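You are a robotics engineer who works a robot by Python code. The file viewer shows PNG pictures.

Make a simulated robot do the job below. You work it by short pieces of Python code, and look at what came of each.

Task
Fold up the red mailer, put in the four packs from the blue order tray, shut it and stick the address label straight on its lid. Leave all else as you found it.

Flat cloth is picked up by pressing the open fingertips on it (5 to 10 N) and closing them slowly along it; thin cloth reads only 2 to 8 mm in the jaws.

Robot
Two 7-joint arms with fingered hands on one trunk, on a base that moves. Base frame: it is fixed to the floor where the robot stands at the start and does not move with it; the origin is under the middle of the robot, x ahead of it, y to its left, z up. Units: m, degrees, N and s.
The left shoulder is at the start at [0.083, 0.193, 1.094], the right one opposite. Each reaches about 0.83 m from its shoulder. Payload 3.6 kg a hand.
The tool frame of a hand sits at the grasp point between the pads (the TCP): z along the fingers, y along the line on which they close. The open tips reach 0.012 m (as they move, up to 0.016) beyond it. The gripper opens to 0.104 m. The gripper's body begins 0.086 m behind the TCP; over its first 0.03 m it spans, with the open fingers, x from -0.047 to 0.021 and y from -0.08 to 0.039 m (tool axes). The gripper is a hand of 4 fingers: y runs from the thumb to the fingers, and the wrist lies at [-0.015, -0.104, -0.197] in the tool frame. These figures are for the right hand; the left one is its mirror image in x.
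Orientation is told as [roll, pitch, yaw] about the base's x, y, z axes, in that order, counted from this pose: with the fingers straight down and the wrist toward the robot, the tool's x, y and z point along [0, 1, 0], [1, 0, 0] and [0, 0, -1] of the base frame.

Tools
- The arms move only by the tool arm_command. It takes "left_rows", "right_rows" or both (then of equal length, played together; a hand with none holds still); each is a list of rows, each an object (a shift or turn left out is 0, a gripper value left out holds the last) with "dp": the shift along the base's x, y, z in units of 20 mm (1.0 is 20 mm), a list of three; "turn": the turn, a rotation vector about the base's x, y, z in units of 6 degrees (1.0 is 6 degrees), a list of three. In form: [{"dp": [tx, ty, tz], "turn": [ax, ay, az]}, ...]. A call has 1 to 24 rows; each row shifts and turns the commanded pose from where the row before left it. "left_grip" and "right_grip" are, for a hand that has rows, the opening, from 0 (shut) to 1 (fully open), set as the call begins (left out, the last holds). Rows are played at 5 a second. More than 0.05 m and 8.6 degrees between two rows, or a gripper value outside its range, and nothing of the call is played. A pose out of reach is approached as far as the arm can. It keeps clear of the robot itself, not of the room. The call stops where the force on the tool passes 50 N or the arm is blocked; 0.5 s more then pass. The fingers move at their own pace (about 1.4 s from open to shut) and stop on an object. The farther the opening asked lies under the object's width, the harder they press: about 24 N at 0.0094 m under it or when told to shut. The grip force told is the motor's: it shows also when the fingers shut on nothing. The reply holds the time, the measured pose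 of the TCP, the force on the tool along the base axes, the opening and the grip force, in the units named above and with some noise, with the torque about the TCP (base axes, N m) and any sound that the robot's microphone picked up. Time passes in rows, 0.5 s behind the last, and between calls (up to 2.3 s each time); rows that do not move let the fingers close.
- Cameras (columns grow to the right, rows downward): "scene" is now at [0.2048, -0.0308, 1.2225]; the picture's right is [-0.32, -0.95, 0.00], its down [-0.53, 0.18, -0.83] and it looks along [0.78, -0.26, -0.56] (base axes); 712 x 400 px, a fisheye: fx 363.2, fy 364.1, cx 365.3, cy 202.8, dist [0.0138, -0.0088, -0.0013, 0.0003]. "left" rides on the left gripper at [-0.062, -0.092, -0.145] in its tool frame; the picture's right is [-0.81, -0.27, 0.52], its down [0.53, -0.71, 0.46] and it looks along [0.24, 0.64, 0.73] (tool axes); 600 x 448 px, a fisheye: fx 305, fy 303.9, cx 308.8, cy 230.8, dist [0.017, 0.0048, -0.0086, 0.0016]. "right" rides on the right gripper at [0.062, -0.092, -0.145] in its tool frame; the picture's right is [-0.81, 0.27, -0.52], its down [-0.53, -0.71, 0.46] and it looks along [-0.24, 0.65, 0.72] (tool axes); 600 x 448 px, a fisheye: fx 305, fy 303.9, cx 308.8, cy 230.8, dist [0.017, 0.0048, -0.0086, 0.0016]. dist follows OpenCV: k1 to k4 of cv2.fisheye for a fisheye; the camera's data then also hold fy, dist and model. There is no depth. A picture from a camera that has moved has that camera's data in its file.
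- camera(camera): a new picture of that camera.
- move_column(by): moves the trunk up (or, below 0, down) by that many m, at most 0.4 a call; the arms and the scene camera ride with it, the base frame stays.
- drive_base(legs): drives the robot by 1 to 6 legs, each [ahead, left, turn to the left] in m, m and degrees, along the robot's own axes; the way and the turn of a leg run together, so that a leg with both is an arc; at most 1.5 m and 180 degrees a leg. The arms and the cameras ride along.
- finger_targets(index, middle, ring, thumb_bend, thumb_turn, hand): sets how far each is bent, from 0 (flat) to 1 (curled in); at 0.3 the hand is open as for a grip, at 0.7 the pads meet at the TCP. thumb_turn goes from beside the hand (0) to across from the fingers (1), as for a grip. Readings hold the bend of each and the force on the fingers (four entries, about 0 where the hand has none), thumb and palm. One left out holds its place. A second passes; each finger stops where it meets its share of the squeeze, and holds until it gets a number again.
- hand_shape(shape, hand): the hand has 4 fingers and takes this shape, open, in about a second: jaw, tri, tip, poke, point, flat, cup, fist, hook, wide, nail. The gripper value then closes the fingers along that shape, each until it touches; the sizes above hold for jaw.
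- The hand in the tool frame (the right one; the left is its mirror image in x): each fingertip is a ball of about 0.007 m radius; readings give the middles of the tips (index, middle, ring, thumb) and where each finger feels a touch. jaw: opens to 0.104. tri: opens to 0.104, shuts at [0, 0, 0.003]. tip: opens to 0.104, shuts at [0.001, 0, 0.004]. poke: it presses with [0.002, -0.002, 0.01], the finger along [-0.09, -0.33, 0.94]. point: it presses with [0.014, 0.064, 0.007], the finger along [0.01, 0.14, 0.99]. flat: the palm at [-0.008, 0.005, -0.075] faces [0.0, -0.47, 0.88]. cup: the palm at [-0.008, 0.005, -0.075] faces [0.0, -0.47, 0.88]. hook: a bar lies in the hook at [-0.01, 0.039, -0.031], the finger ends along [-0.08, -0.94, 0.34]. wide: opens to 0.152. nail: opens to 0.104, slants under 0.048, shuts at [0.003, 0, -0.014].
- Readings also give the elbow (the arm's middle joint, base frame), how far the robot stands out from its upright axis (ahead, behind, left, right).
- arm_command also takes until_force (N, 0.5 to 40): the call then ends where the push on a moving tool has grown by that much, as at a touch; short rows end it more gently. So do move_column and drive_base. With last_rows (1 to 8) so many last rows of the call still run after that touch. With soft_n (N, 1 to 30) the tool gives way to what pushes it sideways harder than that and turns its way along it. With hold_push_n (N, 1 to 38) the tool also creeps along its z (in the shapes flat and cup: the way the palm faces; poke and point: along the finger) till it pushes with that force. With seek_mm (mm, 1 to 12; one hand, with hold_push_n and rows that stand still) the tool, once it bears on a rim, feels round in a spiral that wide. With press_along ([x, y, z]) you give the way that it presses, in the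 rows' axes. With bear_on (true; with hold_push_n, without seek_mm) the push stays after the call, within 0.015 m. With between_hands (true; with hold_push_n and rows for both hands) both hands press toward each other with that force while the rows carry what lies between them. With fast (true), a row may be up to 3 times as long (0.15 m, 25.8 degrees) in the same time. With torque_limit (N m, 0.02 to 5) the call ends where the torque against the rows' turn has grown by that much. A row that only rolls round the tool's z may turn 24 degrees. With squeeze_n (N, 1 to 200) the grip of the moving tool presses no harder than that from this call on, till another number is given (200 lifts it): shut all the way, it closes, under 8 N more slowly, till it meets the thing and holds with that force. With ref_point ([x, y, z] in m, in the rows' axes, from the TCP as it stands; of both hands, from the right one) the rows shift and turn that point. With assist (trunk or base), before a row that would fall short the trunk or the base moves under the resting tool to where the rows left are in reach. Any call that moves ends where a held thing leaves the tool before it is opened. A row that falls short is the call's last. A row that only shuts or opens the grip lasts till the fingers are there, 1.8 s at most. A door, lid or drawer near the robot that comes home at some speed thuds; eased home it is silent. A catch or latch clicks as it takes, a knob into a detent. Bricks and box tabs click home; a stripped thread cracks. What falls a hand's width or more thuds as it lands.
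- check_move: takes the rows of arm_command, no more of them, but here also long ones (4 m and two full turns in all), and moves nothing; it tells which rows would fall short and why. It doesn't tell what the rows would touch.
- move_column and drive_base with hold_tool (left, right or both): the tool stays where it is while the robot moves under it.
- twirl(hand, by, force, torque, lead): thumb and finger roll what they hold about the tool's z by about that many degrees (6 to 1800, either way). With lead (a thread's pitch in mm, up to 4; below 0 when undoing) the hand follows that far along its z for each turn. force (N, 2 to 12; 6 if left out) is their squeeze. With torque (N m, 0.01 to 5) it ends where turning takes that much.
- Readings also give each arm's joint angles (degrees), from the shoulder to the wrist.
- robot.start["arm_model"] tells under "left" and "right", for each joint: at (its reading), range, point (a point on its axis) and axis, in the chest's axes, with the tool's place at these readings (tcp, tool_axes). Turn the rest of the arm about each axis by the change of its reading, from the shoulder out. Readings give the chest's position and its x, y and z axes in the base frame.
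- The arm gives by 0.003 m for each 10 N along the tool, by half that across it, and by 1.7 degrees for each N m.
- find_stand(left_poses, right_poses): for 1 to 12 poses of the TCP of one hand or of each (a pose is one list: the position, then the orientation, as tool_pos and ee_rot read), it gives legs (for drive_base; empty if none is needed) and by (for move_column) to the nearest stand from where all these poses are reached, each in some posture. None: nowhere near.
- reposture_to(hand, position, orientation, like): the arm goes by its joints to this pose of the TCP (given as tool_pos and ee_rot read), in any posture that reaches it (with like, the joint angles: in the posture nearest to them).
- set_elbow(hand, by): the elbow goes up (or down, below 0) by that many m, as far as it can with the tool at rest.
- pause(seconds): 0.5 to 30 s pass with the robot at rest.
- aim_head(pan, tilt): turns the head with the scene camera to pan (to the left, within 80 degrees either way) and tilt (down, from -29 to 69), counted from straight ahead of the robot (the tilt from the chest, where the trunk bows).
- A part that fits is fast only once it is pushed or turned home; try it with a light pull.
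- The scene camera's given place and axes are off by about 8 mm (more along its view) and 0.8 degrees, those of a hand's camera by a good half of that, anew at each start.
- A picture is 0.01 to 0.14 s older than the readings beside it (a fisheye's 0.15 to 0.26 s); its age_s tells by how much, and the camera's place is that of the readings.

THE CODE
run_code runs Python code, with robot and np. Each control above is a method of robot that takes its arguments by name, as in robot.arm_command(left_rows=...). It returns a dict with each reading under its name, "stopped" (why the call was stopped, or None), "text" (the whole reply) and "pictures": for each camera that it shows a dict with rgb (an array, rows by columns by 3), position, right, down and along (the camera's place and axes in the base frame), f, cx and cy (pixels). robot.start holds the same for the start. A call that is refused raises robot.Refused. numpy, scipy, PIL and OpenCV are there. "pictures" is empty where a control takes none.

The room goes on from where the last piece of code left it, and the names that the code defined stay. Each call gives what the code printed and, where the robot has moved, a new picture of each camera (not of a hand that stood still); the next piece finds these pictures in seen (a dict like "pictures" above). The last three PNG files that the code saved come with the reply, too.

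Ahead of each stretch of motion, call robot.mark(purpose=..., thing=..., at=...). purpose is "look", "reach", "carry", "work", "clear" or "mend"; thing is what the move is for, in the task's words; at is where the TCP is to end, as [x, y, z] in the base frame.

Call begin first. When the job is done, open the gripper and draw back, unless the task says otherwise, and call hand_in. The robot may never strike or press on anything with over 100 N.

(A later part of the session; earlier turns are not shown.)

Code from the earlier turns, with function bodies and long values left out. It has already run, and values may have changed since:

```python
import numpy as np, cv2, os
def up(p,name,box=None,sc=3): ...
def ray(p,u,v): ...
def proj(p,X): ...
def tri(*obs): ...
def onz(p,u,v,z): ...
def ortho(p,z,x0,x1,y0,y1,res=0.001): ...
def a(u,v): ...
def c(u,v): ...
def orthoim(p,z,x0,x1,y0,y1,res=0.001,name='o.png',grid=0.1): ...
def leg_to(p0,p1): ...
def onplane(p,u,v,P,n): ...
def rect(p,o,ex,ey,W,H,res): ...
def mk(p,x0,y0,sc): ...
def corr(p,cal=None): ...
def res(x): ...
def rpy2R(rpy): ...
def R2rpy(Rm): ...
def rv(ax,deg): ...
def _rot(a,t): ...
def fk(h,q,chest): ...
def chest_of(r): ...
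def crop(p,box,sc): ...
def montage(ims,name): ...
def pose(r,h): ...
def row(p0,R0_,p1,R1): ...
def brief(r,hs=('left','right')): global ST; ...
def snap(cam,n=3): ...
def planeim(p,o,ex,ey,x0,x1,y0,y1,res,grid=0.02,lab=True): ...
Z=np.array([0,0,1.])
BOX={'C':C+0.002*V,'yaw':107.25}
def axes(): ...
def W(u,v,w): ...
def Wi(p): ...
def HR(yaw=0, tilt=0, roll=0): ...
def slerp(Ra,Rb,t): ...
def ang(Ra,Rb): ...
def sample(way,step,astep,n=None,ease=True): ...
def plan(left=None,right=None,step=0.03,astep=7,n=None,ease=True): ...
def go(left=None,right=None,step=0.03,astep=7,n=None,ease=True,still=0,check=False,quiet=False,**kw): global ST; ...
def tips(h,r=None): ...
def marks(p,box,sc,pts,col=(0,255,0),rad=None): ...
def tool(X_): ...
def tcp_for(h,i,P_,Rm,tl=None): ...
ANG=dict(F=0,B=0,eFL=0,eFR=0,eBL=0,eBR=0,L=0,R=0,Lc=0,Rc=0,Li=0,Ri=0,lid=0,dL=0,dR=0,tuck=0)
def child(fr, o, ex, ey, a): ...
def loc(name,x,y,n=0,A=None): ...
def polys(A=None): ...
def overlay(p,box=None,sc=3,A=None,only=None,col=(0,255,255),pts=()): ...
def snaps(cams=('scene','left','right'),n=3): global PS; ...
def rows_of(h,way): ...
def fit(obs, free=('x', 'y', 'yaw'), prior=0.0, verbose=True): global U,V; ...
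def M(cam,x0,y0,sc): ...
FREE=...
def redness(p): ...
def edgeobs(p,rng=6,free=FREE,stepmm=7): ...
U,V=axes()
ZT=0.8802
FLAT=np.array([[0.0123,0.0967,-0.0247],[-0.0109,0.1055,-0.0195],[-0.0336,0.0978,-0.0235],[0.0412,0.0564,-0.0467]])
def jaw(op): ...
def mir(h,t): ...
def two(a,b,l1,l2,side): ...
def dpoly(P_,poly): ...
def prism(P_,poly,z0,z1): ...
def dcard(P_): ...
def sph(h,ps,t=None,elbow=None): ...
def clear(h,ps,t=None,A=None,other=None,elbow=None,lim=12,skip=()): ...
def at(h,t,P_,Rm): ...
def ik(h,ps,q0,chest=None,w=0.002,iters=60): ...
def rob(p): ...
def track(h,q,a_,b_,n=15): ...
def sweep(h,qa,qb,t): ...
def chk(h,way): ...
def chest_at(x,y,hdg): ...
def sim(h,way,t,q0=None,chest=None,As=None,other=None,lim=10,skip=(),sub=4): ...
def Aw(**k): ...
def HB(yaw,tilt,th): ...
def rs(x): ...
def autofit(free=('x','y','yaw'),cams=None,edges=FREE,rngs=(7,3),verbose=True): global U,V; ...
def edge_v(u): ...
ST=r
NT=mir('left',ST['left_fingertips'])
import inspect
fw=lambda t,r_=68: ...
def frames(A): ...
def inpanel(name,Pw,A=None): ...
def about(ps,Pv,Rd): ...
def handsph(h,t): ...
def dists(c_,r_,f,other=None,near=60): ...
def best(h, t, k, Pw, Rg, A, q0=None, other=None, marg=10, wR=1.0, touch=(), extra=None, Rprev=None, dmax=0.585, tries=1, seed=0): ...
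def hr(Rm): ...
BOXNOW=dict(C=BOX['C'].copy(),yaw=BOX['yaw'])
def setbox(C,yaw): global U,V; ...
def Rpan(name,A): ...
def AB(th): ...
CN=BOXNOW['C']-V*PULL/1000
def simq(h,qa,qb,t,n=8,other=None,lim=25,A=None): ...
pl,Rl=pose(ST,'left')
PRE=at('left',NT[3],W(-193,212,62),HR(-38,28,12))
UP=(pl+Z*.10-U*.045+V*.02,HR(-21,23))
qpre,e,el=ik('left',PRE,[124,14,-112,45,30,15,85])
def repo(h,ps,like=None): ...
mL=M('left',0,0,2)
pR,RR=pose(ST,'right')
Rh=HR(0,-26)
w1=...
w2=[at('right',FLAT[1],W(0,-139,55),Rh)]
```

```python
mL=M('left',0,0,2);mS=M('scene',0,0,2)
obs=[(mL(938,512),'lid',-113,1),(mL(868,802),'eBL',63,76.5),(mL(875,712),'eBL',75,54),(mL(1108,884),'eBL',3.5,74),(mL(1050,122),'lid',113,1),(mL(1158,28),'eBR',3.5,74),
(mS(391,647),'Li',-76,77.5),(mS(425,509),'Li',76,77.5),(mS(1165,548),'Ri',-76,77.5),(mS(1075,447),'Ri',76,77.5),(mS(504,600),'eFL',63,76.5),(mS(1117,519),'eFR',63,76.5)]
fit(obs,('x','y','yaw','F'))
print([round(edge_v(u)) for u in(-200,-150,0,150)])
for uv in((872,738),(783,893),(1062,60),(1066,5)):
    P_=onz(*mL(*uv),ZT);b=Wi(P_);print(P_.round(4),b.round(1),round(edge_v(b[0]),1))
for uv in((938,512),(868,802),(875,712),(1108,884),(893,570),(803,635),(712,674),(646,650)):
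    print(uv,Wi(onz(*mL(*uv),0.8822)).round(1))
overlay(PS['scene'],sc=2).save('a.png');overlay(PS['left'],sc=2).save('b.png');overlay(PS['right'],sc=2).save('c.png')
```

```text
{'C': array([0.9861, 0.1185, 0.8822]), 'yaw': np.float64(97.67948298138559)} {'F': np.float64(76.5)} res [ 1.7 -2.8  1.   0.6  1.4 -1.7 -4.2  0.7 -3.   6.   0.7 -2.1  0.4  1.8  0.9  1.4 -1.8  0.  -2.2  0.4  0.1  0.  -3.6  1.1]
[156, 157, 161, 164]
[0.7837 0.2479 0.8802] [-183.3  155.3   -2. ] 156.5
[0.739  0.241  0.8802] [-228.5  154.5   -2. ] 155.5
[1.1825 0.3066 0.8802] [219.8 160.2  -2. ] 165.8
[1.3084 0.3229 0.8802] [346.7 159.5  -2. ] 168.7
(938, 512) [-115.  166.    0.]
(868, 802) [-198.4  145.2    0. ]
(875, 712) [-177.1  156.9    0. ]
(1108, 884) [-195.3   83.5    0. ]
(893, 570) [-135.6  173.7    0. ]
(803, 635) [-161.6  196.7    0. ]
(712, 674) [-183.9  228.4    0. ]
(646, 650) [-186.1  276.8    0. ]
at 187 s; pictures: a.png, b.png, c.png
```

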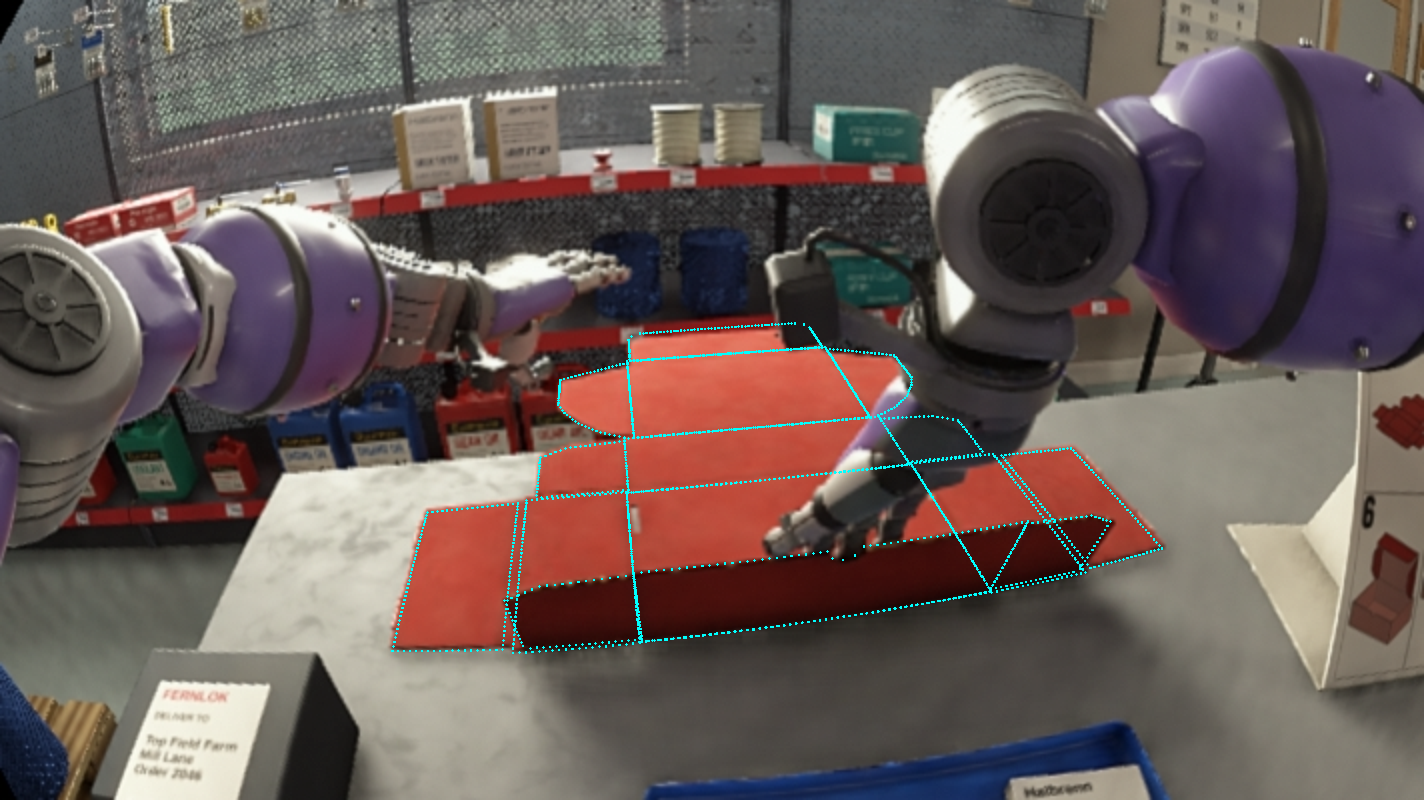

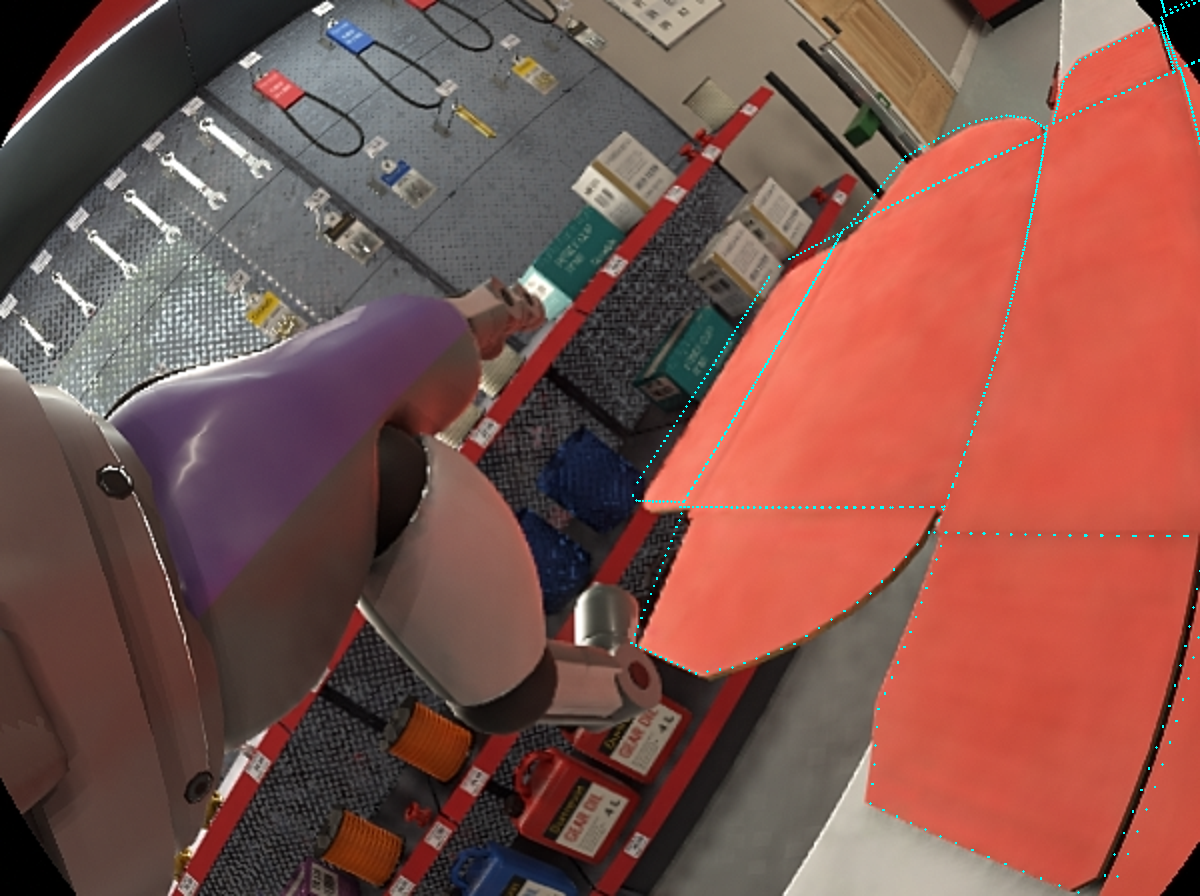

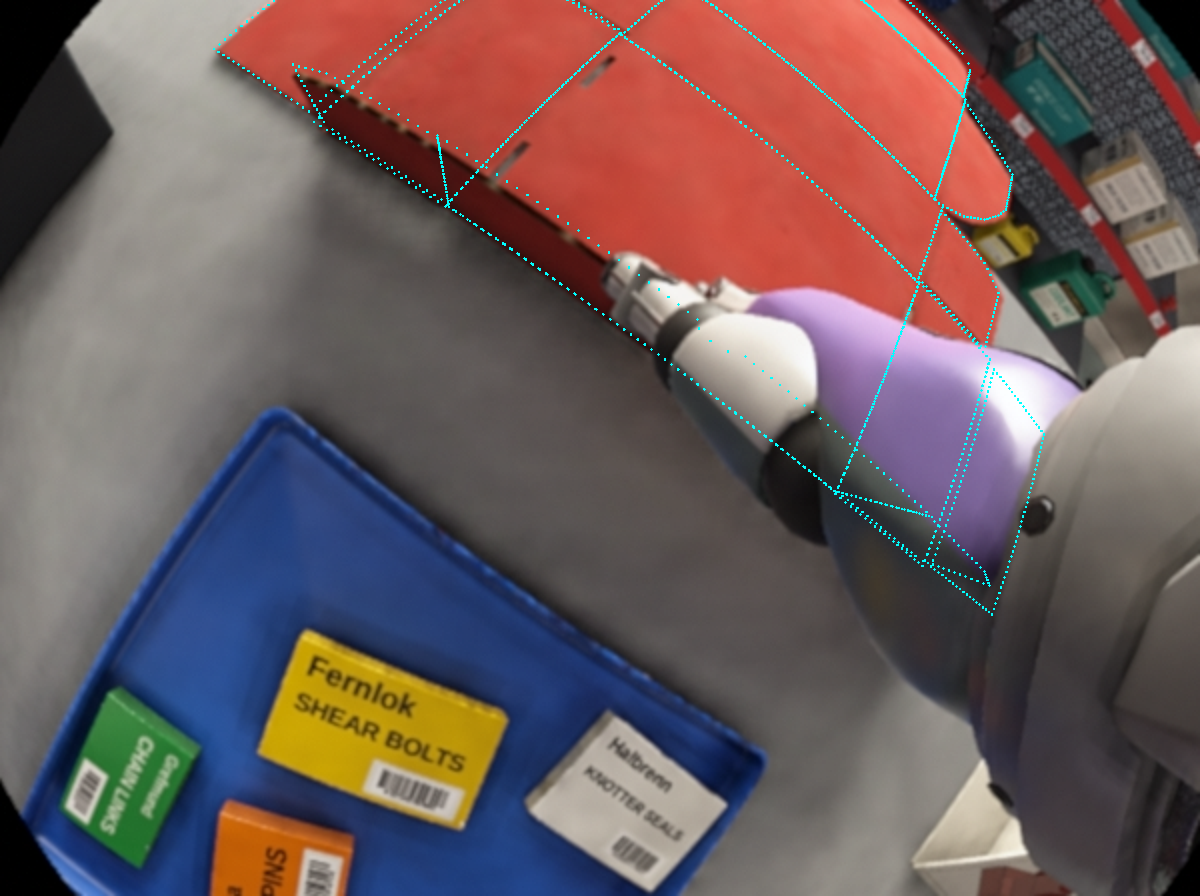

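```python
PT1=dict(PS['right'])
pR,RR=pose(ST,'right');wp=[(pR-V*.012,RR)]
setbox(BOX['C']-V*.012,BOX['yaw']-.2);ANG['F']=85
HOLD=at('right',FLAT[1],W(70,40,10),HR(33,-13))
wh=[at('right',FLAT[1],W(8,-45,66),HR(3,-26)),at('right',FLAT[1],W(40,5,56),HR(18,-22)),at('right',FLAT[1],W(66,36,26),HR(31,-15)),HOLD]
sim('right',wh,FLAT,lim=14,other=sph('left',pose(ST,'left'),elbow=ST['left_elbow']));print(chk('right',wp+wh))
robot.mark(purpose='carry',thing='mailer',at=[float(x) for x in wp[-1][0]])
r=go(right=wp,step=0.008,quiet=True)
robot.mark(purpose='reach',thing='mailer base (hold down)',at=[float(x) for x in HOLD[0]])
r=go(right=wh,step=0.03)
print(Wi(tips('right')).round(1))
robot.mark(purpose='work',thing='mailer base (hold down)',at=[float(x) for x in HOLD[0]])
r=robot.arm_command(right_rows=[{'dp':[0,0,-0.2]}]*2+[{'dp':[0,0,0]}]*2,hold_push_n=22,press_along=[0,0,-1],bear_on=True);brief(r,['right'])
print(Wi(tips('right')).round(1),hr(pose(ST,'right')[1]))
snaps(n=2)
overlay(PS['scene'],sc=2).save('a.png');overlay(PS['left'],sc=2).save('b.png');overlay(PS['right'],sc=2).save('c.png')
```

```text
0 [-30 134  76 116 100 -82  63] err 0 d 0.368 [ 1.29 -0.16  1.2 ] {}
1 [-34 128  75 108  96 -77  35] err 0 d 0.401 [ 1.32 -0.17  1.18] {}
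2 [-42 121  75 102  94 -66  10] err 0 d 0.423 [ 1.34 -0.18  1.14] {}
3 [-44 120  75 101  93 -61   6] err 0 d 0.425 [ 1.35 -0.19  1.13] {'t2-base': 8, 'f1-base': 11, 't1-base': 3, 't0-base': 10, 't2-table': 10, 'f1-table': 13, 't1-table': 5, 't0-table': 12}
every row is in reach
t 189.9 stopped None
right [1.1134, 0.0682, 0.8965] [-0.1, 12.9, 130.5] F [-0.5, -0.2, 0.6] T [0.03, 0.0, 0.0] w 0.0961 0.1 flat ff [0.0, 0.0, 0.0, 0.0, 0.0, 0.1]
   q [-41.7, 119.6, 73.2, 101.3, 94.2, -61.3, 5.7] elbow [1.3484, -0.1886, 1.1313]
  >> right joints allow a turn about the tool's z of: [110.0, -90.0]
  >> stops so far: 1
[[ 55.3  21.5  18. ]
 [ 70.   41.6  10.6]
 [ 92.   47.9  16.8]
 [ 50.1 -21.3  46.8]]
t 191.2 stopped None
right [1.1122, 0.0687, 0.8819] [-0.6, 9.8, 130.4] F [3.0, -3.5, 14.5] T [1.24, 0.85, -0.02] w 0.0961 0.0 flat ff [0.4, 12.6, 0.9, 0.1, 0.0, 0.0]
   q [-43.3, 118.1, 72.1, 103.2, 91.3, -56.0, 6.7] elbow [1.3535, -0.1935, 1.1235]
  >> right_touch: [[0.0116, 0.0971, -0.0179], [-0.0108, 0.1117, -0.0198], [-0.0331, 0.0985, -0.0176], -]
  >> right joints allow a turn about the tool's z of: [110.0, -90.0]
  >> stops so far: 1
[[ 54.3  21.9   8.7]
 [ 66.8  47.1   5.6]
 [ 91.6  48.1   7.4]
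 [ 49.7 -22.4  35.4]] [ 33 -10  -1]
at 191 s; pictures: scene, right, a.png, b.png, c.png
```

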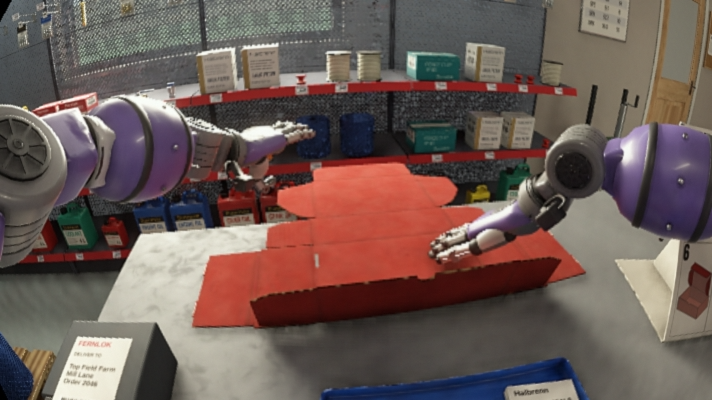

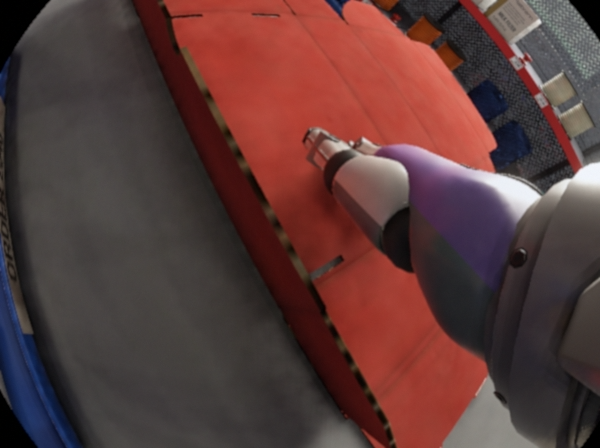

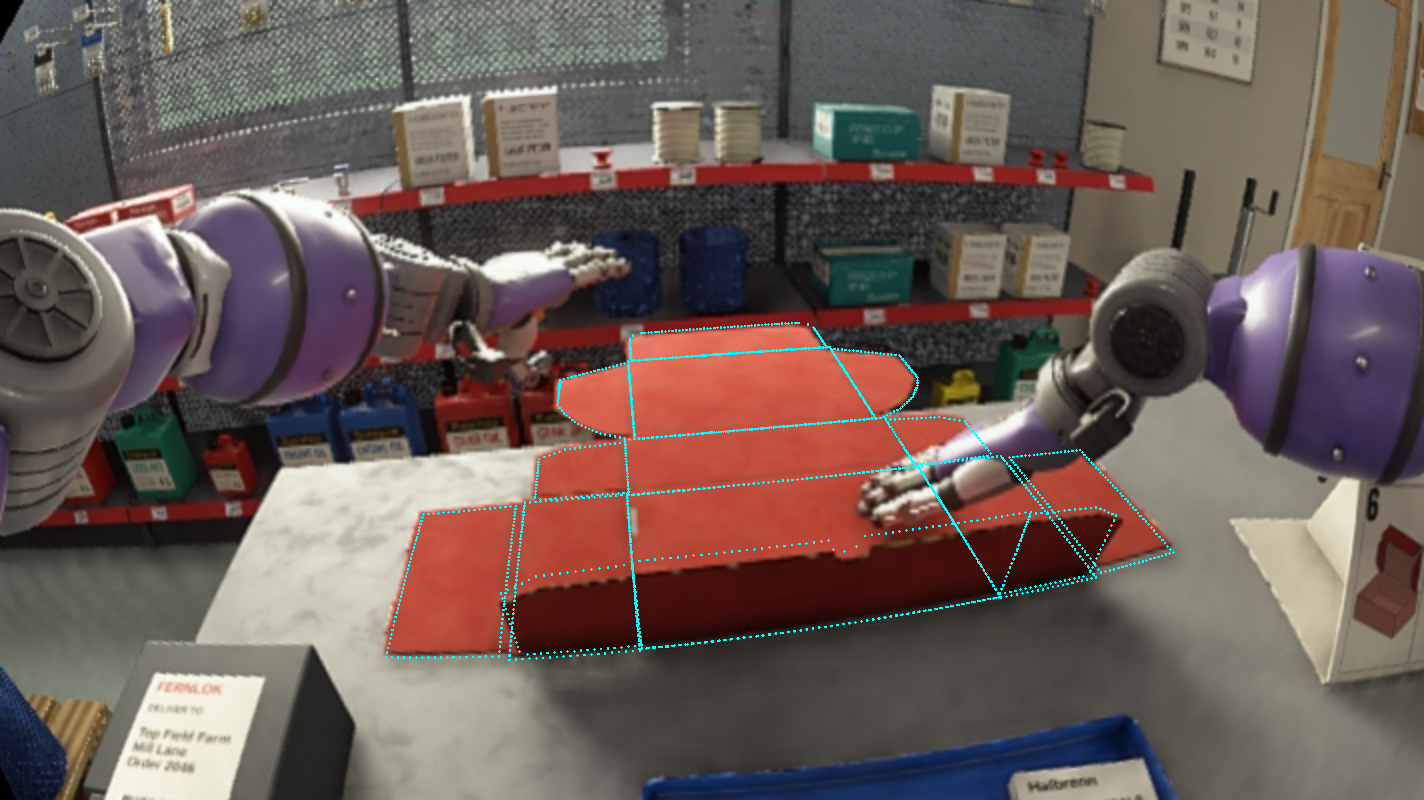

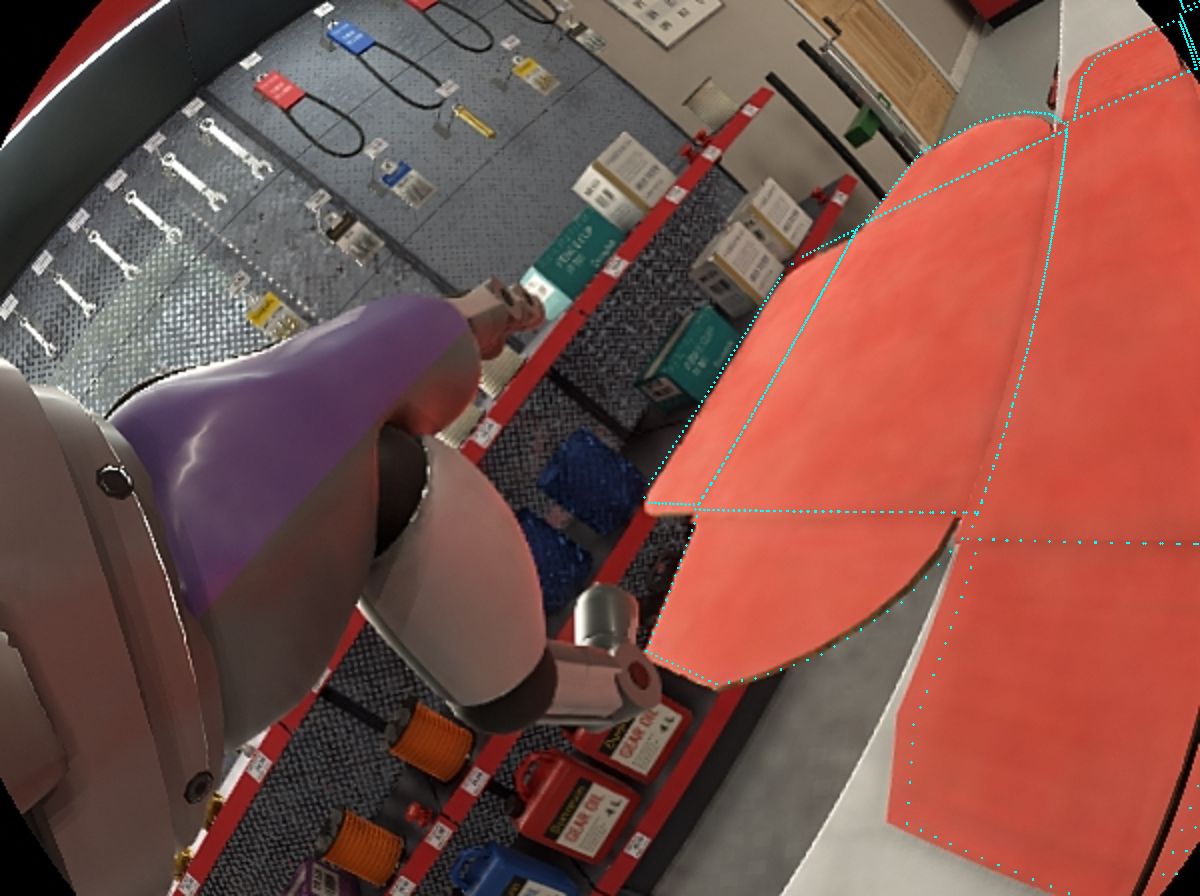

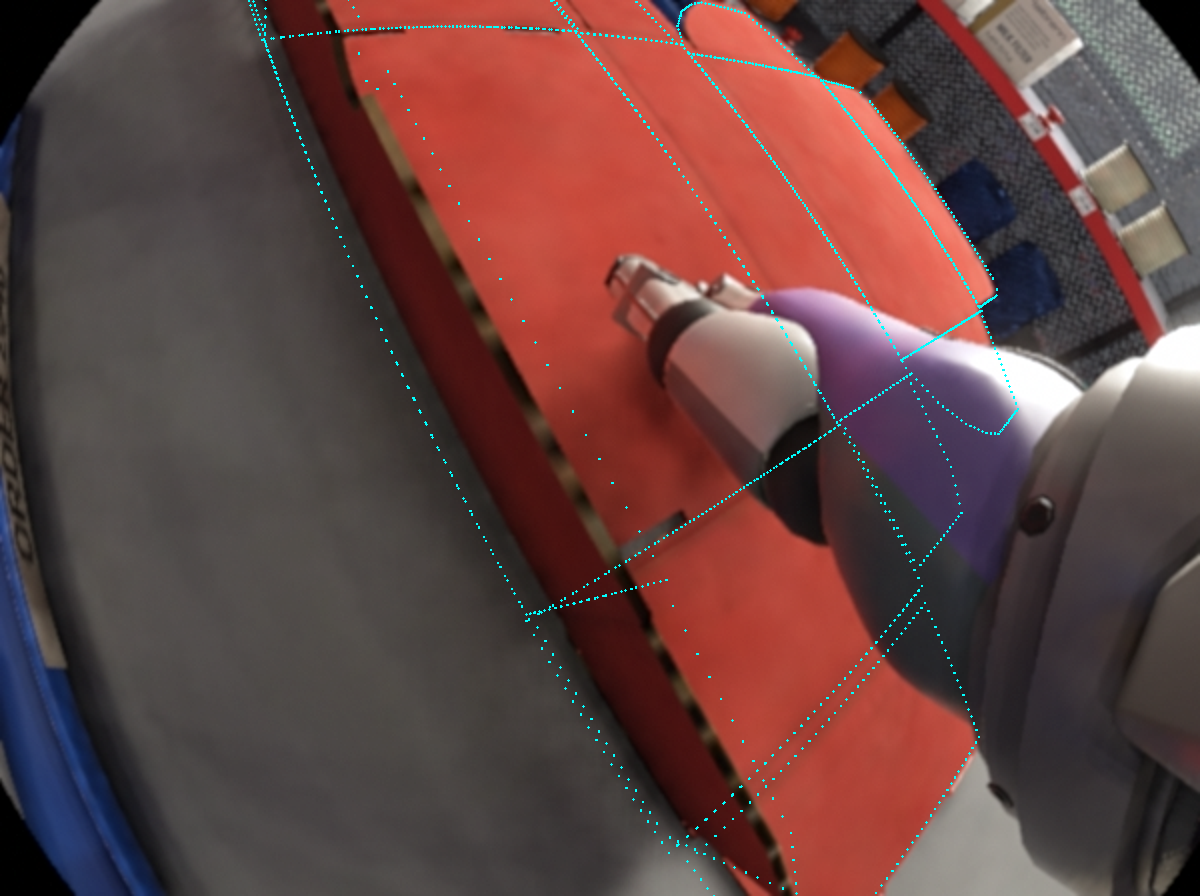

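```python
mL=M('left',0,0,2);mS=M('scene',0,0,2);mR=M('right',0,0,2)
obs=[(mL(958,517),'lid',-113,1),(mL(888,821),'eBL',63,76.5),(mL(897,715),'eBL',75,54),(mL(1058,122),'lid',113,1),
(mS(386,654),'Li',-76,77.5),(mS(419,513),'Li',76,77.5),(mS(1172,549),'Ri',-76,77.5),(mS(1080,449),'Ri',76,77.5),(mS(501,604),'eFL',63,76.5),(mS(1122,521),'eFR',63,76.5),
(mR(372,95),'F',11,81),(mR(338,28),'F',-11,81),(mR(790,885),'F',(0,81),(122,81)),(mR(630,570),'F',(0,81),(122,81)),(mR(685,516),'base',119,-26),(mR(405,31),'base',-119,-26),(mR(503,31),'base',-119,26),(mR(555,32),'base',-119,60)]
fit(obs,('x','y','yaw','F'))
print([round(edge_v(u)) for u in(-200,-150,0,150)])
for uv in((940,568),(783,893)):
    P_=onz(*mL(*uv),ZT);b=Wi(P_);print(P_.round(4),b.round(1),round(edge_v(b[0]),1))
for uv in((958,517),(888,821),(897,715),(912,580),(818,647),(722,686),(652,660)):
    print(uv,Wi(onz(*mL(*uv),0.8822)).round(1))
print(Wi(tips('left')[3]))
```

```text
{'C': array([0.988 , 0.1132, 0.8822]), 'yaw': np.float64(97.82516518045517)} {'F': np.float64(76.8)} res [ 0.2 -2.8  0.9 -3.4 -0.2  1.4 -2.2  6.4  1.5 -1.4  2.9 -1.3 -1.7 -1.8 -2.2 -2.1  1.2 -2.6 -2.1 -1.7 -2.9 -5.  -0.3  0.1  8.3 -1.3 -2.3 -0.3 -1.9  1.5 -1.7
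  0.8  0.2  1.3]
[162, 163, 166, 169]
[0.8355 0.2597 0.8802] [-131.1  165.8   -2. ] 163.5
[0.7395 0.2421 0.8802] [-228.7  161.5   -2. ] 161.5
(958, 517) [-115.   164.9    0. ]
(888, 821) [-200.1  144.     0. ]
(897, 715) [-175.3  156.8    0. ]
(912, 580) [-136.8  172.3    0. ]
(818, 647) [-163.   195.7    0. ]
(722, 686) [-185.6  228.3    0. ]
(652, 660) [-187.9  277.8    0. ]
[-191.9413  200.8274   61.4896]
at 191 s; pictures: none, as the robot has not moved
```

```python
oH=sph('right',pose(ST,'right'),elbow=ST['right_elbow'])
Re=HR(-38,21,12)
ent=[at('left',NT[3],W(-190,205,20),HR(-38,24,12)),at('left',NT[3],W(-187,206,-14),Re),at('left',NT[3],W(-158,210,-14),Re)]
sim('left',ent,NT,other=oH,lim=12);print(chk('left',ent))
tab=[(3,-39,23,10,46,45),(9,-42,28,5,50,44),(20,-47,38,-2,56,42),(35,-57,45,-8,60,40),(50,-66,52,-5,62,38),(65,-73,54,-2,62,38),(80,-81,56,0,62,38),(95,-90,62,0,62,38)]
def AB(th):
    d=min(th,28)/28;return Aw(B=th,lid=13*d,dL=12*d)
As=[AB(t[0]) for t in tab]
way=[at('left',NT[3],W(*loc('dL',t[4],t[5],-10,A)),Rpan('dL',A)@HR(*t[1:4])) for t,A in zip(tab,As)]
q=ik('left',ent[-1],ST['left_joint angles'])[0]
sim('left',way,NT,q0=q,As=As,other=oH,lim=14);print(chk('left',ent+way))
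print([clear('right',pose(ST,'right'),A=AB(th),lim=12,skip=('base','table')) for th in(105,112,118,122)])
```

```text
0 [ 132    6 -147   37   23   14  101] err 0 d 0.588 [ 0.68 -0.12  1.12] {}
1 [ 126    2 -147   27   13   18  111] err 0 d 0.598 [ 0.7  -0.12  1.08] {'t3-dL': 11, 'th-table': 4}
2 [ 120   -4 -147   12    5   24  120] err 5 d 0.606 [ 0.75 -0.12  1.03] {'th-eBL': 9, 'th-dL': 6, 't3-dL': 4, 'th-table': 7}
left hand would fall short: row 3 (row 3: joint 3 at its end (1 is at the shoulder); short by 0.012 m and 0.0 degrees; the last pose is in reach with the trunk moved by -0.05 m; with assist the robot looks for a place from which the rows are in reach)
0 [ 116   -6 -143    2    8   28  111] err 4 d 0.597 [ 0.75 -0.12  1.03] {'th-eBL': 12, 'th-dL': 2, 't3-dL': 0, 'th-table': 13}
1 [ 114   -4 -130    2   20   29   85] err 13 d 0.587 [ 0.74 -0.12  1.03] {'th-dL': 3, 't3-dL': 0}
2 [ 112   -2 -111    2   35   40   47] err 21 d 0.578 [ 0.73 -0.12  1.02] {'th-dL': 3, 't3-dL': 0, 'arm-disp': 10}
3 [ 112    1 -105    2   36   58   31] err 21 d 0.575 [ 0.72 -0.12  1.03] {'th-dL': 4, 't3-dL': 0, 'arm-disp': 11}
4 [ 112    2 -104    2   35   74   15] err 19 d 0.576 [ 0.71 -0.12  1.03] {'cam-Li': 9, 'th-dL': 5, 't3-dL': 0, 'cam-table': 11, 'arm-disp': 14}
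5 [ 113    3 -104    2   32   84    0] err 33 d 0.557 [ 0.7  -0.12  1.03] {'th-dL': 6, 't3-dL': 0}
6 [ 114    4 -107    2   28   92  -14] err 53 d 0.531 [ 0.7  -0.12  1.04] {'th-dL': 6, 't3-dL': 0}
7 [ 115    4 -111    2   23   99  -27] err 70 d 0.508 [ 0.7  -0.12  1.04] {'th-dL': 7, 't3-dL': 0}
left hand would fall short: row 3 (row 3: joint 3 at its end (1 is at the shoulder); short by 0.012 m and 0.0 degrees; another posture of the arm reaches the last pose; with assist the robot looks for a place from which the rows are in reach)
[{}, {}, {'neck-dR': 10}, {'neck-lid': 12, 'wrist-tuck': 8, 'neck-dR': -6}]
at 191 s; pictures: scene
```

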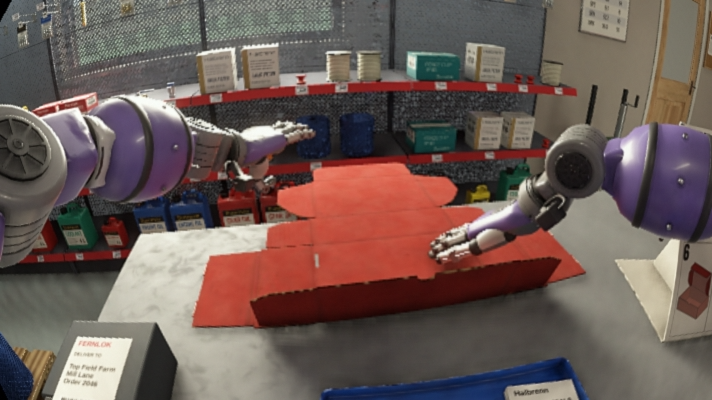

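```python
nm,c0,r0=handsph('left',NT);nm=np.array(nm);f0=frames(ANG);shL=fk('left',ST['left_joint angles'],chest_of(ST))[2][1]
# finer thumb
ipc=NT[3]+[0,-.022,-.005];cm=np.array([.003,-.03,-.097]);mc=two(cm,ipc,.05,.031,-1)
thc=mir('left',[ipc+(mc-ipc)*s for s in np.linspace(0,1,9)]+[mc+(cm-mc)*s for s in(.3,.6)]);thr=np.r_[np.linspace(.009,.011,9),.014,.015]
res=[]
for (x,y) in((26,30),(31,35),(36,40),(42,44),(47,47)):
  for yw in(-20,-28,-36,-44):
    for tl in(16,20,24,28,32):
      for ro in(-10,0,10,20):
        p,Rm=at('left',NT[3],W(*loc('dL',x,y,-12.5)),HR(yw,tl,ro));d=np.linalg.norm(p+Rm@mir('left',[-.015,-.104,-.197])-shL)
        if d>.594:continue
        D=dists(p+thc@Rm.T,thr,{k:f0[k] for k in('dL','eBL')});m=min(D['dL'].min(),D['eBL'].min(),D['table'].min())
        res.append((round(m,1),x,y,yw,tl,ro,round(d,3),round(D['dL'].min(),1),round(D['eBL'].min(),1),round(D['table'].min(),1)))
for r_ in sorted(res)[::-1][:15]:print(r_)
```

```text
(np.float64(7.6), 47, 47, -44, 32, 20, np.float64(0.594), np.float64(9.6), np.float64(8.8), np.float64(7.6))
(np.float64(6.4), 47, 47, -36, 24, 20, np.float64(0.593), np.float64(6.4), np.float64(8.7), np.float64(7.3))
(np.float64(6.1), 47, 47, -36, 32, 10, np.float64(0.593), np.float64(8.8), np.float64(9.1), np.float64(6.1))
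(np.float64(5.7), 47, 47, -20, 28, -10, np.float64(0.593), np.float64(5.9), np.float64(7.2), np.float64(5.7))
(np.float64(5.6), 47, 47, -28, 24, 20, np.float64(0.589), np.float64(5.6), np.float64(6.5), np.float64(5.6))
(np.float64(5.6), 47, 47, -36, 28, 20, np.float64(0.588), np.float64(7.6), np.float64(7.6), np.float64(5.6))
(np.float64(5.3), 47, 47, -28, 28, 10, np.float64(0.589), np.float64(6.8), np.float64(6.8), np.float64(5.3))
(np.float64(4.8), 47, 47, -20, 28, 0, np.float64(0.588), np.float64(5.7), np.float64(6.1), np.float64(4.8))
(np.float64(4.8), 47, 47, -28, 32, 0, np.float64(0.591), np.float64(8.1), np.float64(7.0), np.float64(4.8))
(np.float64(4.4), 47, 47, -36, 32, 20, np.float64(0.585), np.float64(8.8), np.float64(5.9), np.float64(4.4))
(np.float64(4.3), 47, 47, -20, 24, 10, np.float64(0.592), np.float64(4.3), np.float64(6.8), np.float64(6.1))
(np.float64(4.1), 47, 47, -20, 24, 20, np.float64(0.59), np.float64(4.1), np.float64(5.0), np.float64(4.5))
(np.float64(4.0), 42, 44, -28, 20, 20, np.float64(0.592), np.float64(5.8), np.float64(4.2), np.float64(4.0))
(np.float64(3.8), 42, 44, -44, 28, 20, np.float64(0.592), np.float64(9.0), np.float64(6.0), np.float64(3.8))
(np.float64(3.6), 47, 47, -20, 28, 10, np.float64(0.585), np.float64(5.6), np.float64(4.7), np.float64(3.6))
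at 191 s; pictures: none, as the robot has not moved
```

```python
Re=HR(-37,28,18)
ent=[at('left',NT[3],W(-191,205,18),Re),at('left',NT[3],W(-190,208,-13),Re),at('left',NT[3],W(-160,211.5,-13),Re)]
q=sim('left',ent,NT,other=oH,lim=14);print(chk('left',ent))
tab=[(3,-38,29,15,48,46),(9,-41,32,8,51,44),(20,-47,39,-2,56,42),(35,-57,45,-8,60,40),(50,-66,51,-6,62,38),(65,-73,54,-2,62,38),(80,-81,56,0,62,38),(95,-90,62,0,62,38)]
As=[AB(t[0]) for t in tab]
way=[at('left',NT[3],W(*loc('dL',t[4],t[5],-10,A)),Rpan('dL',A)@HR(*t[1:4])) for t,A in zip(tab,As)]
sim('left',way,NT,q0=q,As=As,other=oH,lim=14);print(chk('left',ent+way))
```

```text
0 [ 131   11 -134   46   24    3   82] err 0 d 0.575 [ 0.65 -0.13  1.12] {}
1 [ 125   10 -130   41   23    4   80] err 0 d 0.583 [ 0.66 -0.12  1.09] {'t3-dL': 12, 'th-table': 1}
2 [ 124    4 -135   35   25    5   84] err 0 d 0.591 [ 0.69 -0.12  1.08] {'th-eBL': 6, 'th-dL': 6, 't3-dL': 3, 'th-table': 4}
every row is in reach
0 [ 123    9 -122   39   20    3   75] err 0 d 0.586 [ 0.67 -0.12  1.08] {'th-eBL': 9, 'th-dL': 3, 't3-dL': 0, 'th-table': 10}
1 [ 116   14 -100   41   12    5   61] err 0 d 0.582 [ 0.65 -0.13  1.05] {'th-dL': 4, 't3-dL': 0}
2 [106  17 -76  44   5  16  42] err 0 d 0.579 [ 0.63 -0.14  1.01] {'th-dL': 4, 't3-dL': 0, 'arm-disp': 0}
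3 [104  20 -68  46   1  31  30] err 0 d 0.575 [ 0.62 -0.15  1.  ] {'th-dL': 4, 't3-dL': 0, 'arm-disp': -7}
4 [103  22 -66  47  -3  46  17] err 0 d 0.574 [ 0.61 -0.15  1.  ] {'cam-Li': 11, 'th-dL': 5, 't3-dL': 0, 'cam-table': 13, 'arm-disp': -9}
5 [101  26 -64  56  -8  50   4] err 0 d 0.557 [ 0.58 -0.17  1.  ] {'th-dL': 6, 't3-dL': 0, 'arm-disp': -10}
6 [100  32 -64  68 -14  49  -6] err 0 d 0.531 [ 0.56 -0.18  1.  ] {'th-dL': 6, 't3-dL': 0, 'arm-disp': -5}
7 [102  37 -67  76 -21  51 -12] err 0 d 0.508 [ 0.53 -0.2   1.01] {'th-dL': 7, 't3-dL': 0, 'arm-disp': 1}
every row is in reach
at 191 s; pictures: scene
```

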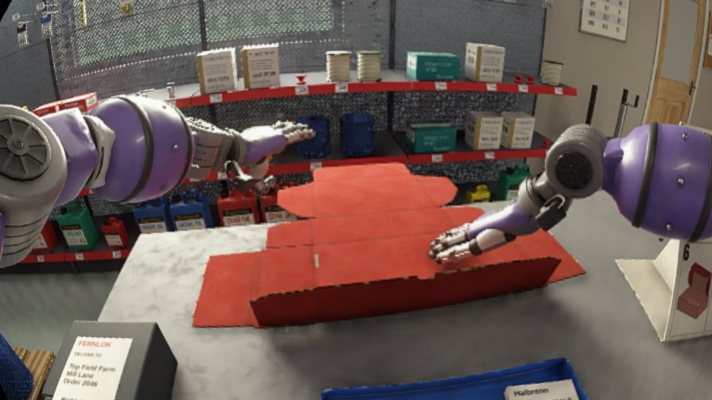

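```python
robot.mark(purpose='reach',thing='mailer back wall (left dust flap)',at=[float(x) for x in ent[-1][0]])
r=go(left=[at('left',NT[3],W(-191,210,12),Re)],step=0.02,quiet=True)
r=go(left=[at('left',NT[3],W(-190,211,-13.5),Re)],step=0.008,until_force=3)
print(Wi(tips('left')).round(1))
snaps(('left','scene'),n=2)
overlay(PS['scene'],(200,140,400,280),sc=6).save('a.png');overlay(PS['left'],(200,150,600,448),sc=3,pts=[tips('left')[3],W(-160,211.5,-13)]).save('b.png')
```

```text
t 194.5 stopped None
left [0.7802, 0.319, 0.8652] [20.5, -26.6, 51.0] F [-0.5, 0.1, 0.8] T [0.0, 0.02, 0.0] w 0.1037 0.1 fingers ff [0.0, 0.1, 0.0, 0.1, 0.1, 0.0]
   q [124.5, 9.5, -131.2, 38.1, 23.3, 6.1, 79.5] elbow [0.6636, -0.1216, 1.0795]
  >> right_touch: [-, [-0.0103, 0.1089, -0.0172], -, -]
  >> left joints allow a turn about the tool's z of: [10.0, -80.0]
  >> stops so far: 1
[[-107.6  270.2   43.5]
 [-118.6  292.9   49.3]
 [-141.5  297.1   56.9]
 [-191.8  210.1  -14. ]]
at 194 s; pictures: scene, right, left, a.png, b.png
```

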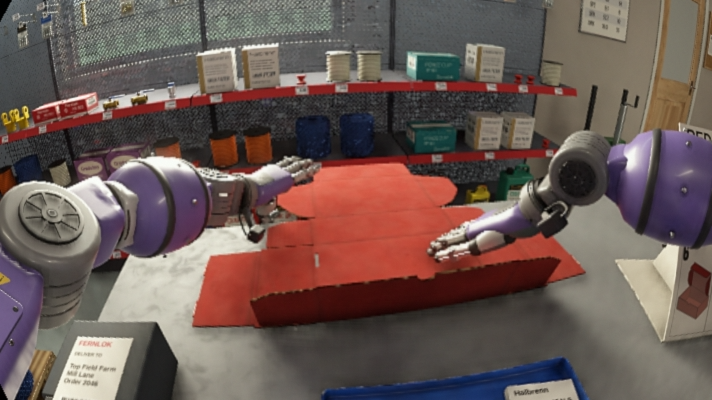

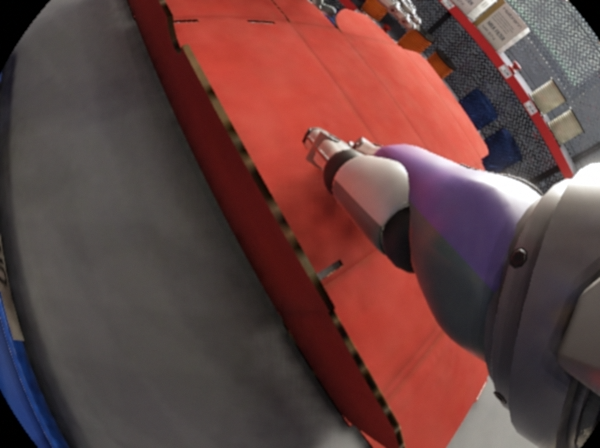

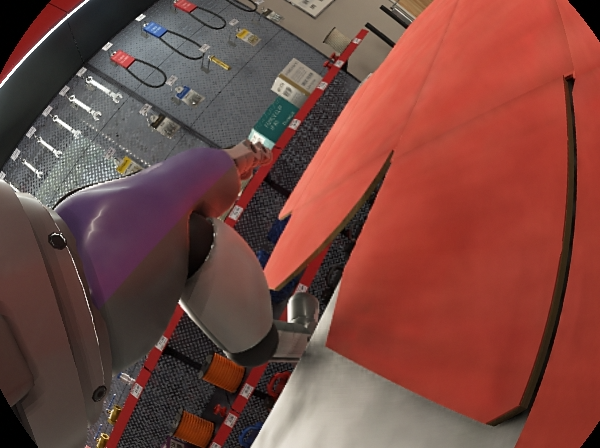

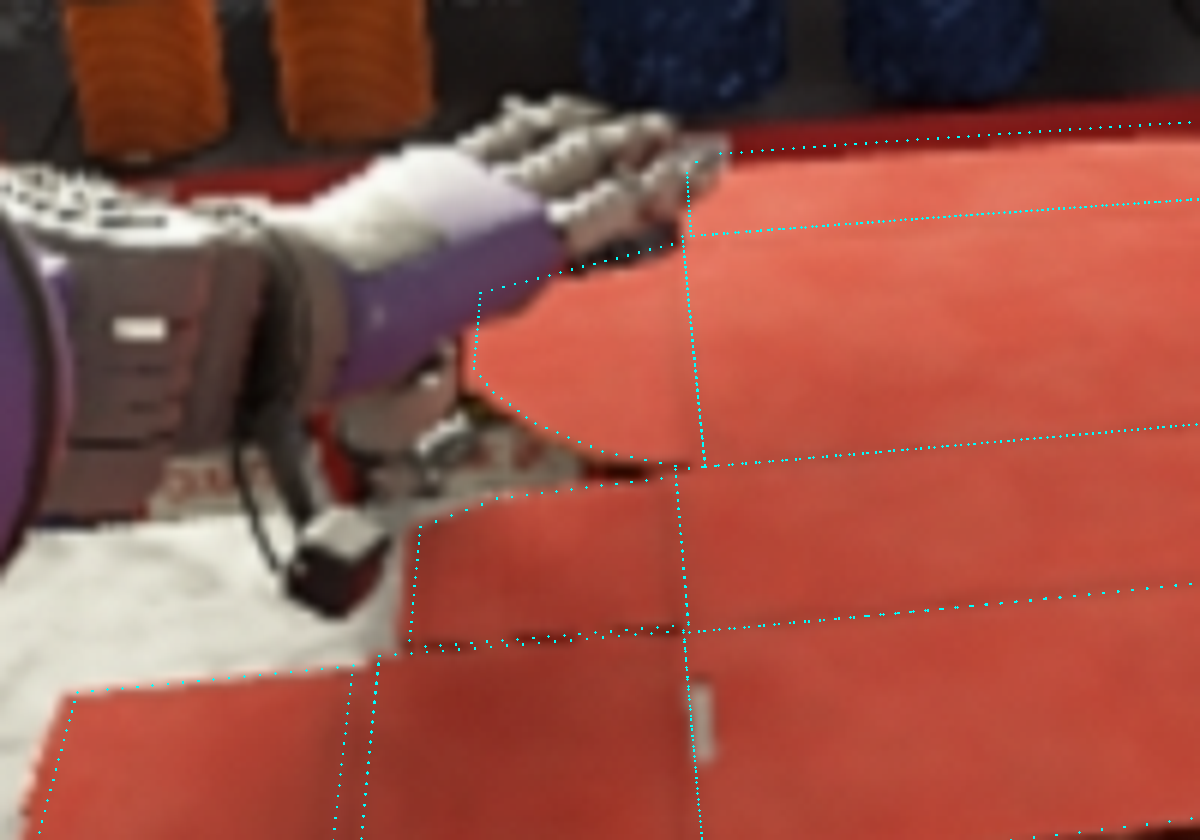

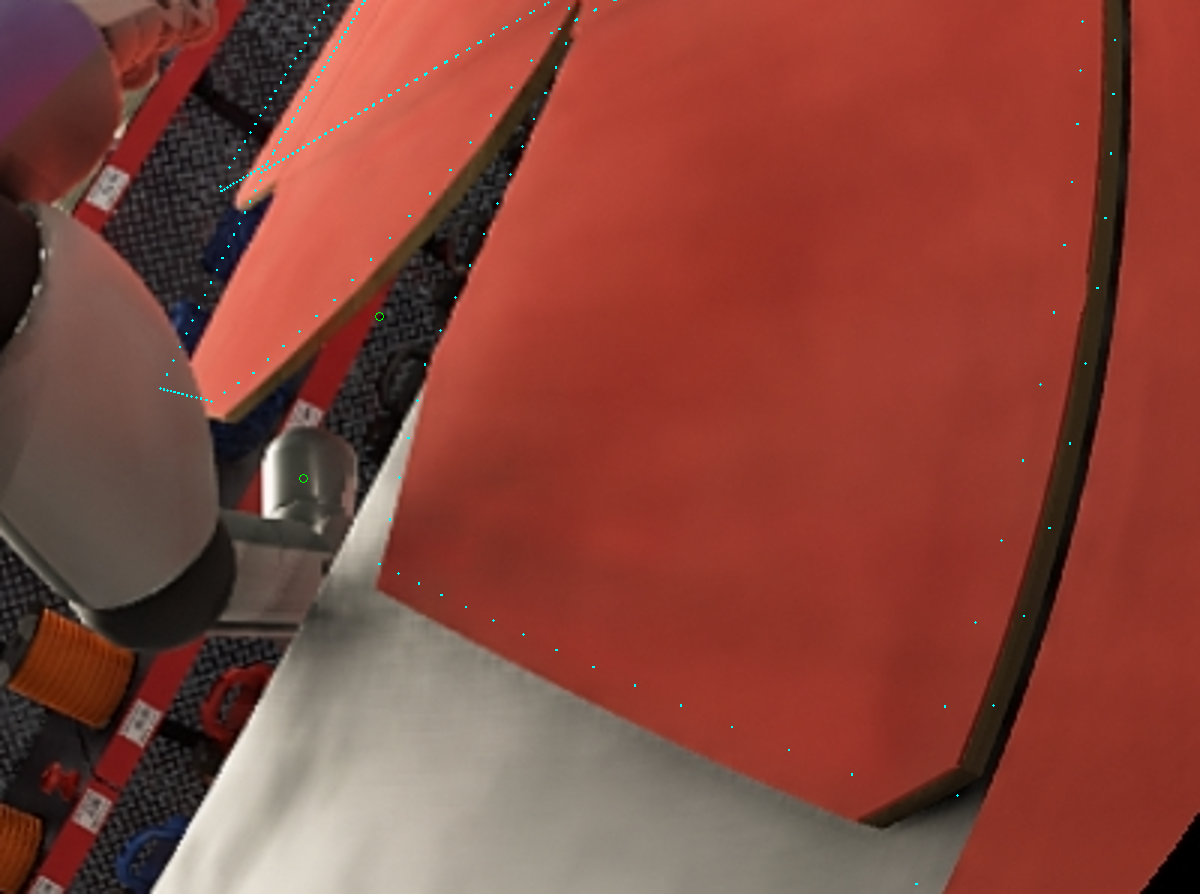

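```python
r=go(left=[at('left',NT[3],W(-160,212,-14.5),Re)],step=0.01,until_force=3)
print(Wi(tips('left')).round(1))
if not r['stopped']:
    robot.mark(purpose='work',thing='mailer back wall',at=[float(x) for x in way[-1][0]])
    r=go(left=way[:3],step=0.015,astep=5);brief(r,['right'])
    print(Wi(tips('left')).round(1))
snaps(n=2);A=As[2]
overlay(PS['scene'],sc=2,A=A).save('a.png');overlay(PS['left'],sc=2,A=A).save('b.png')
```

```text
t 196.3 stopped None
left [0.8106, 0.3249, 0.8643] [20.0, -26.2, 51.8] F [0.3, -0.1, 0.0] T [0.0, -0.02, 0.0] w 0.1037 0.0 fingers ff [0.1, 0.1, 0.0, 0.1, 0.1, 0.0]
   q [124.1, 2.6, -138.1, 31.9, 25.5, 6.8, 85.8] elbow [0.6986, -0.1185, 1.0793]
  >> right_touch: [-, [-0.0109, 0.1067, -0.0159], -, -]
  >> left joints allow a turn about the tool's z of: [10.0, -70.0]
  >> stops so far: 1
[[ -77.1  273.2   42.2]
 [ -88.3  295.9   47.8]
 [-111.3  299.9   55.4]
 [-160.6  211.7  -14.6]]
t 198.2 stopped None
left [0.8182, 0.3205, 0.9429] [38.1, -47.7, 26.1] F [-1.2, -0.7, -2.5] T [0.06, -0.06, -0.03] w 0.1052 1.5 fingers ff [0.0, 0.0, 0.0, 0.1, 2.8, 0.0]
   q [106.7, 17.2, -77.1, 42.7, 8.2, 17.3, 40.3] elbow [0.6303, -0.1419, 1.0159]
  >> left_touch: [-, -, -, [-0.0023, -0.0185, -0.019]]
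  >> right_touch: [-, [-0.0106, 0.1062, -0.0167], -, -]
  >> left joints allow a turn about the tool's z of: [20.0, -70.0]
  >> stops so far: 1
t 198.2 stopped None
right [1.1103, 0.073, 0.8809] [-0.9, 7.2, 130.5] F [0.6, -0.6, 23.0] T [2.06, 1.44, -0.04] w 0.0961 0.0 flat ff [0.0, 23.3, 0.1, 0.0, 0.0, 0.1]
   q [-43.8, 117.3, 72.1, 104.0, 90.0, -53.2, 7.0] elbow [1.3588, -0.1974, 1.1212]
  >> left_touch: [-, -, -, [-0.0023, -0.0185, -0.019]]
  >> right_touch: [-, [-0.0106, 0.1062, -0.0167], -, -]
  >> left joints allow a turn about the tool's z of: [20.0, -70.0]
  >> stops so far: 1
[[ -79.3  221.9  140.2]
 [ -86.8  243.   153.2]
 [-109.6  250.1  158.7]
 [-157.5  211.4   49.6]]
at 198 s; pictures: scene, left, a.png, b.png
```

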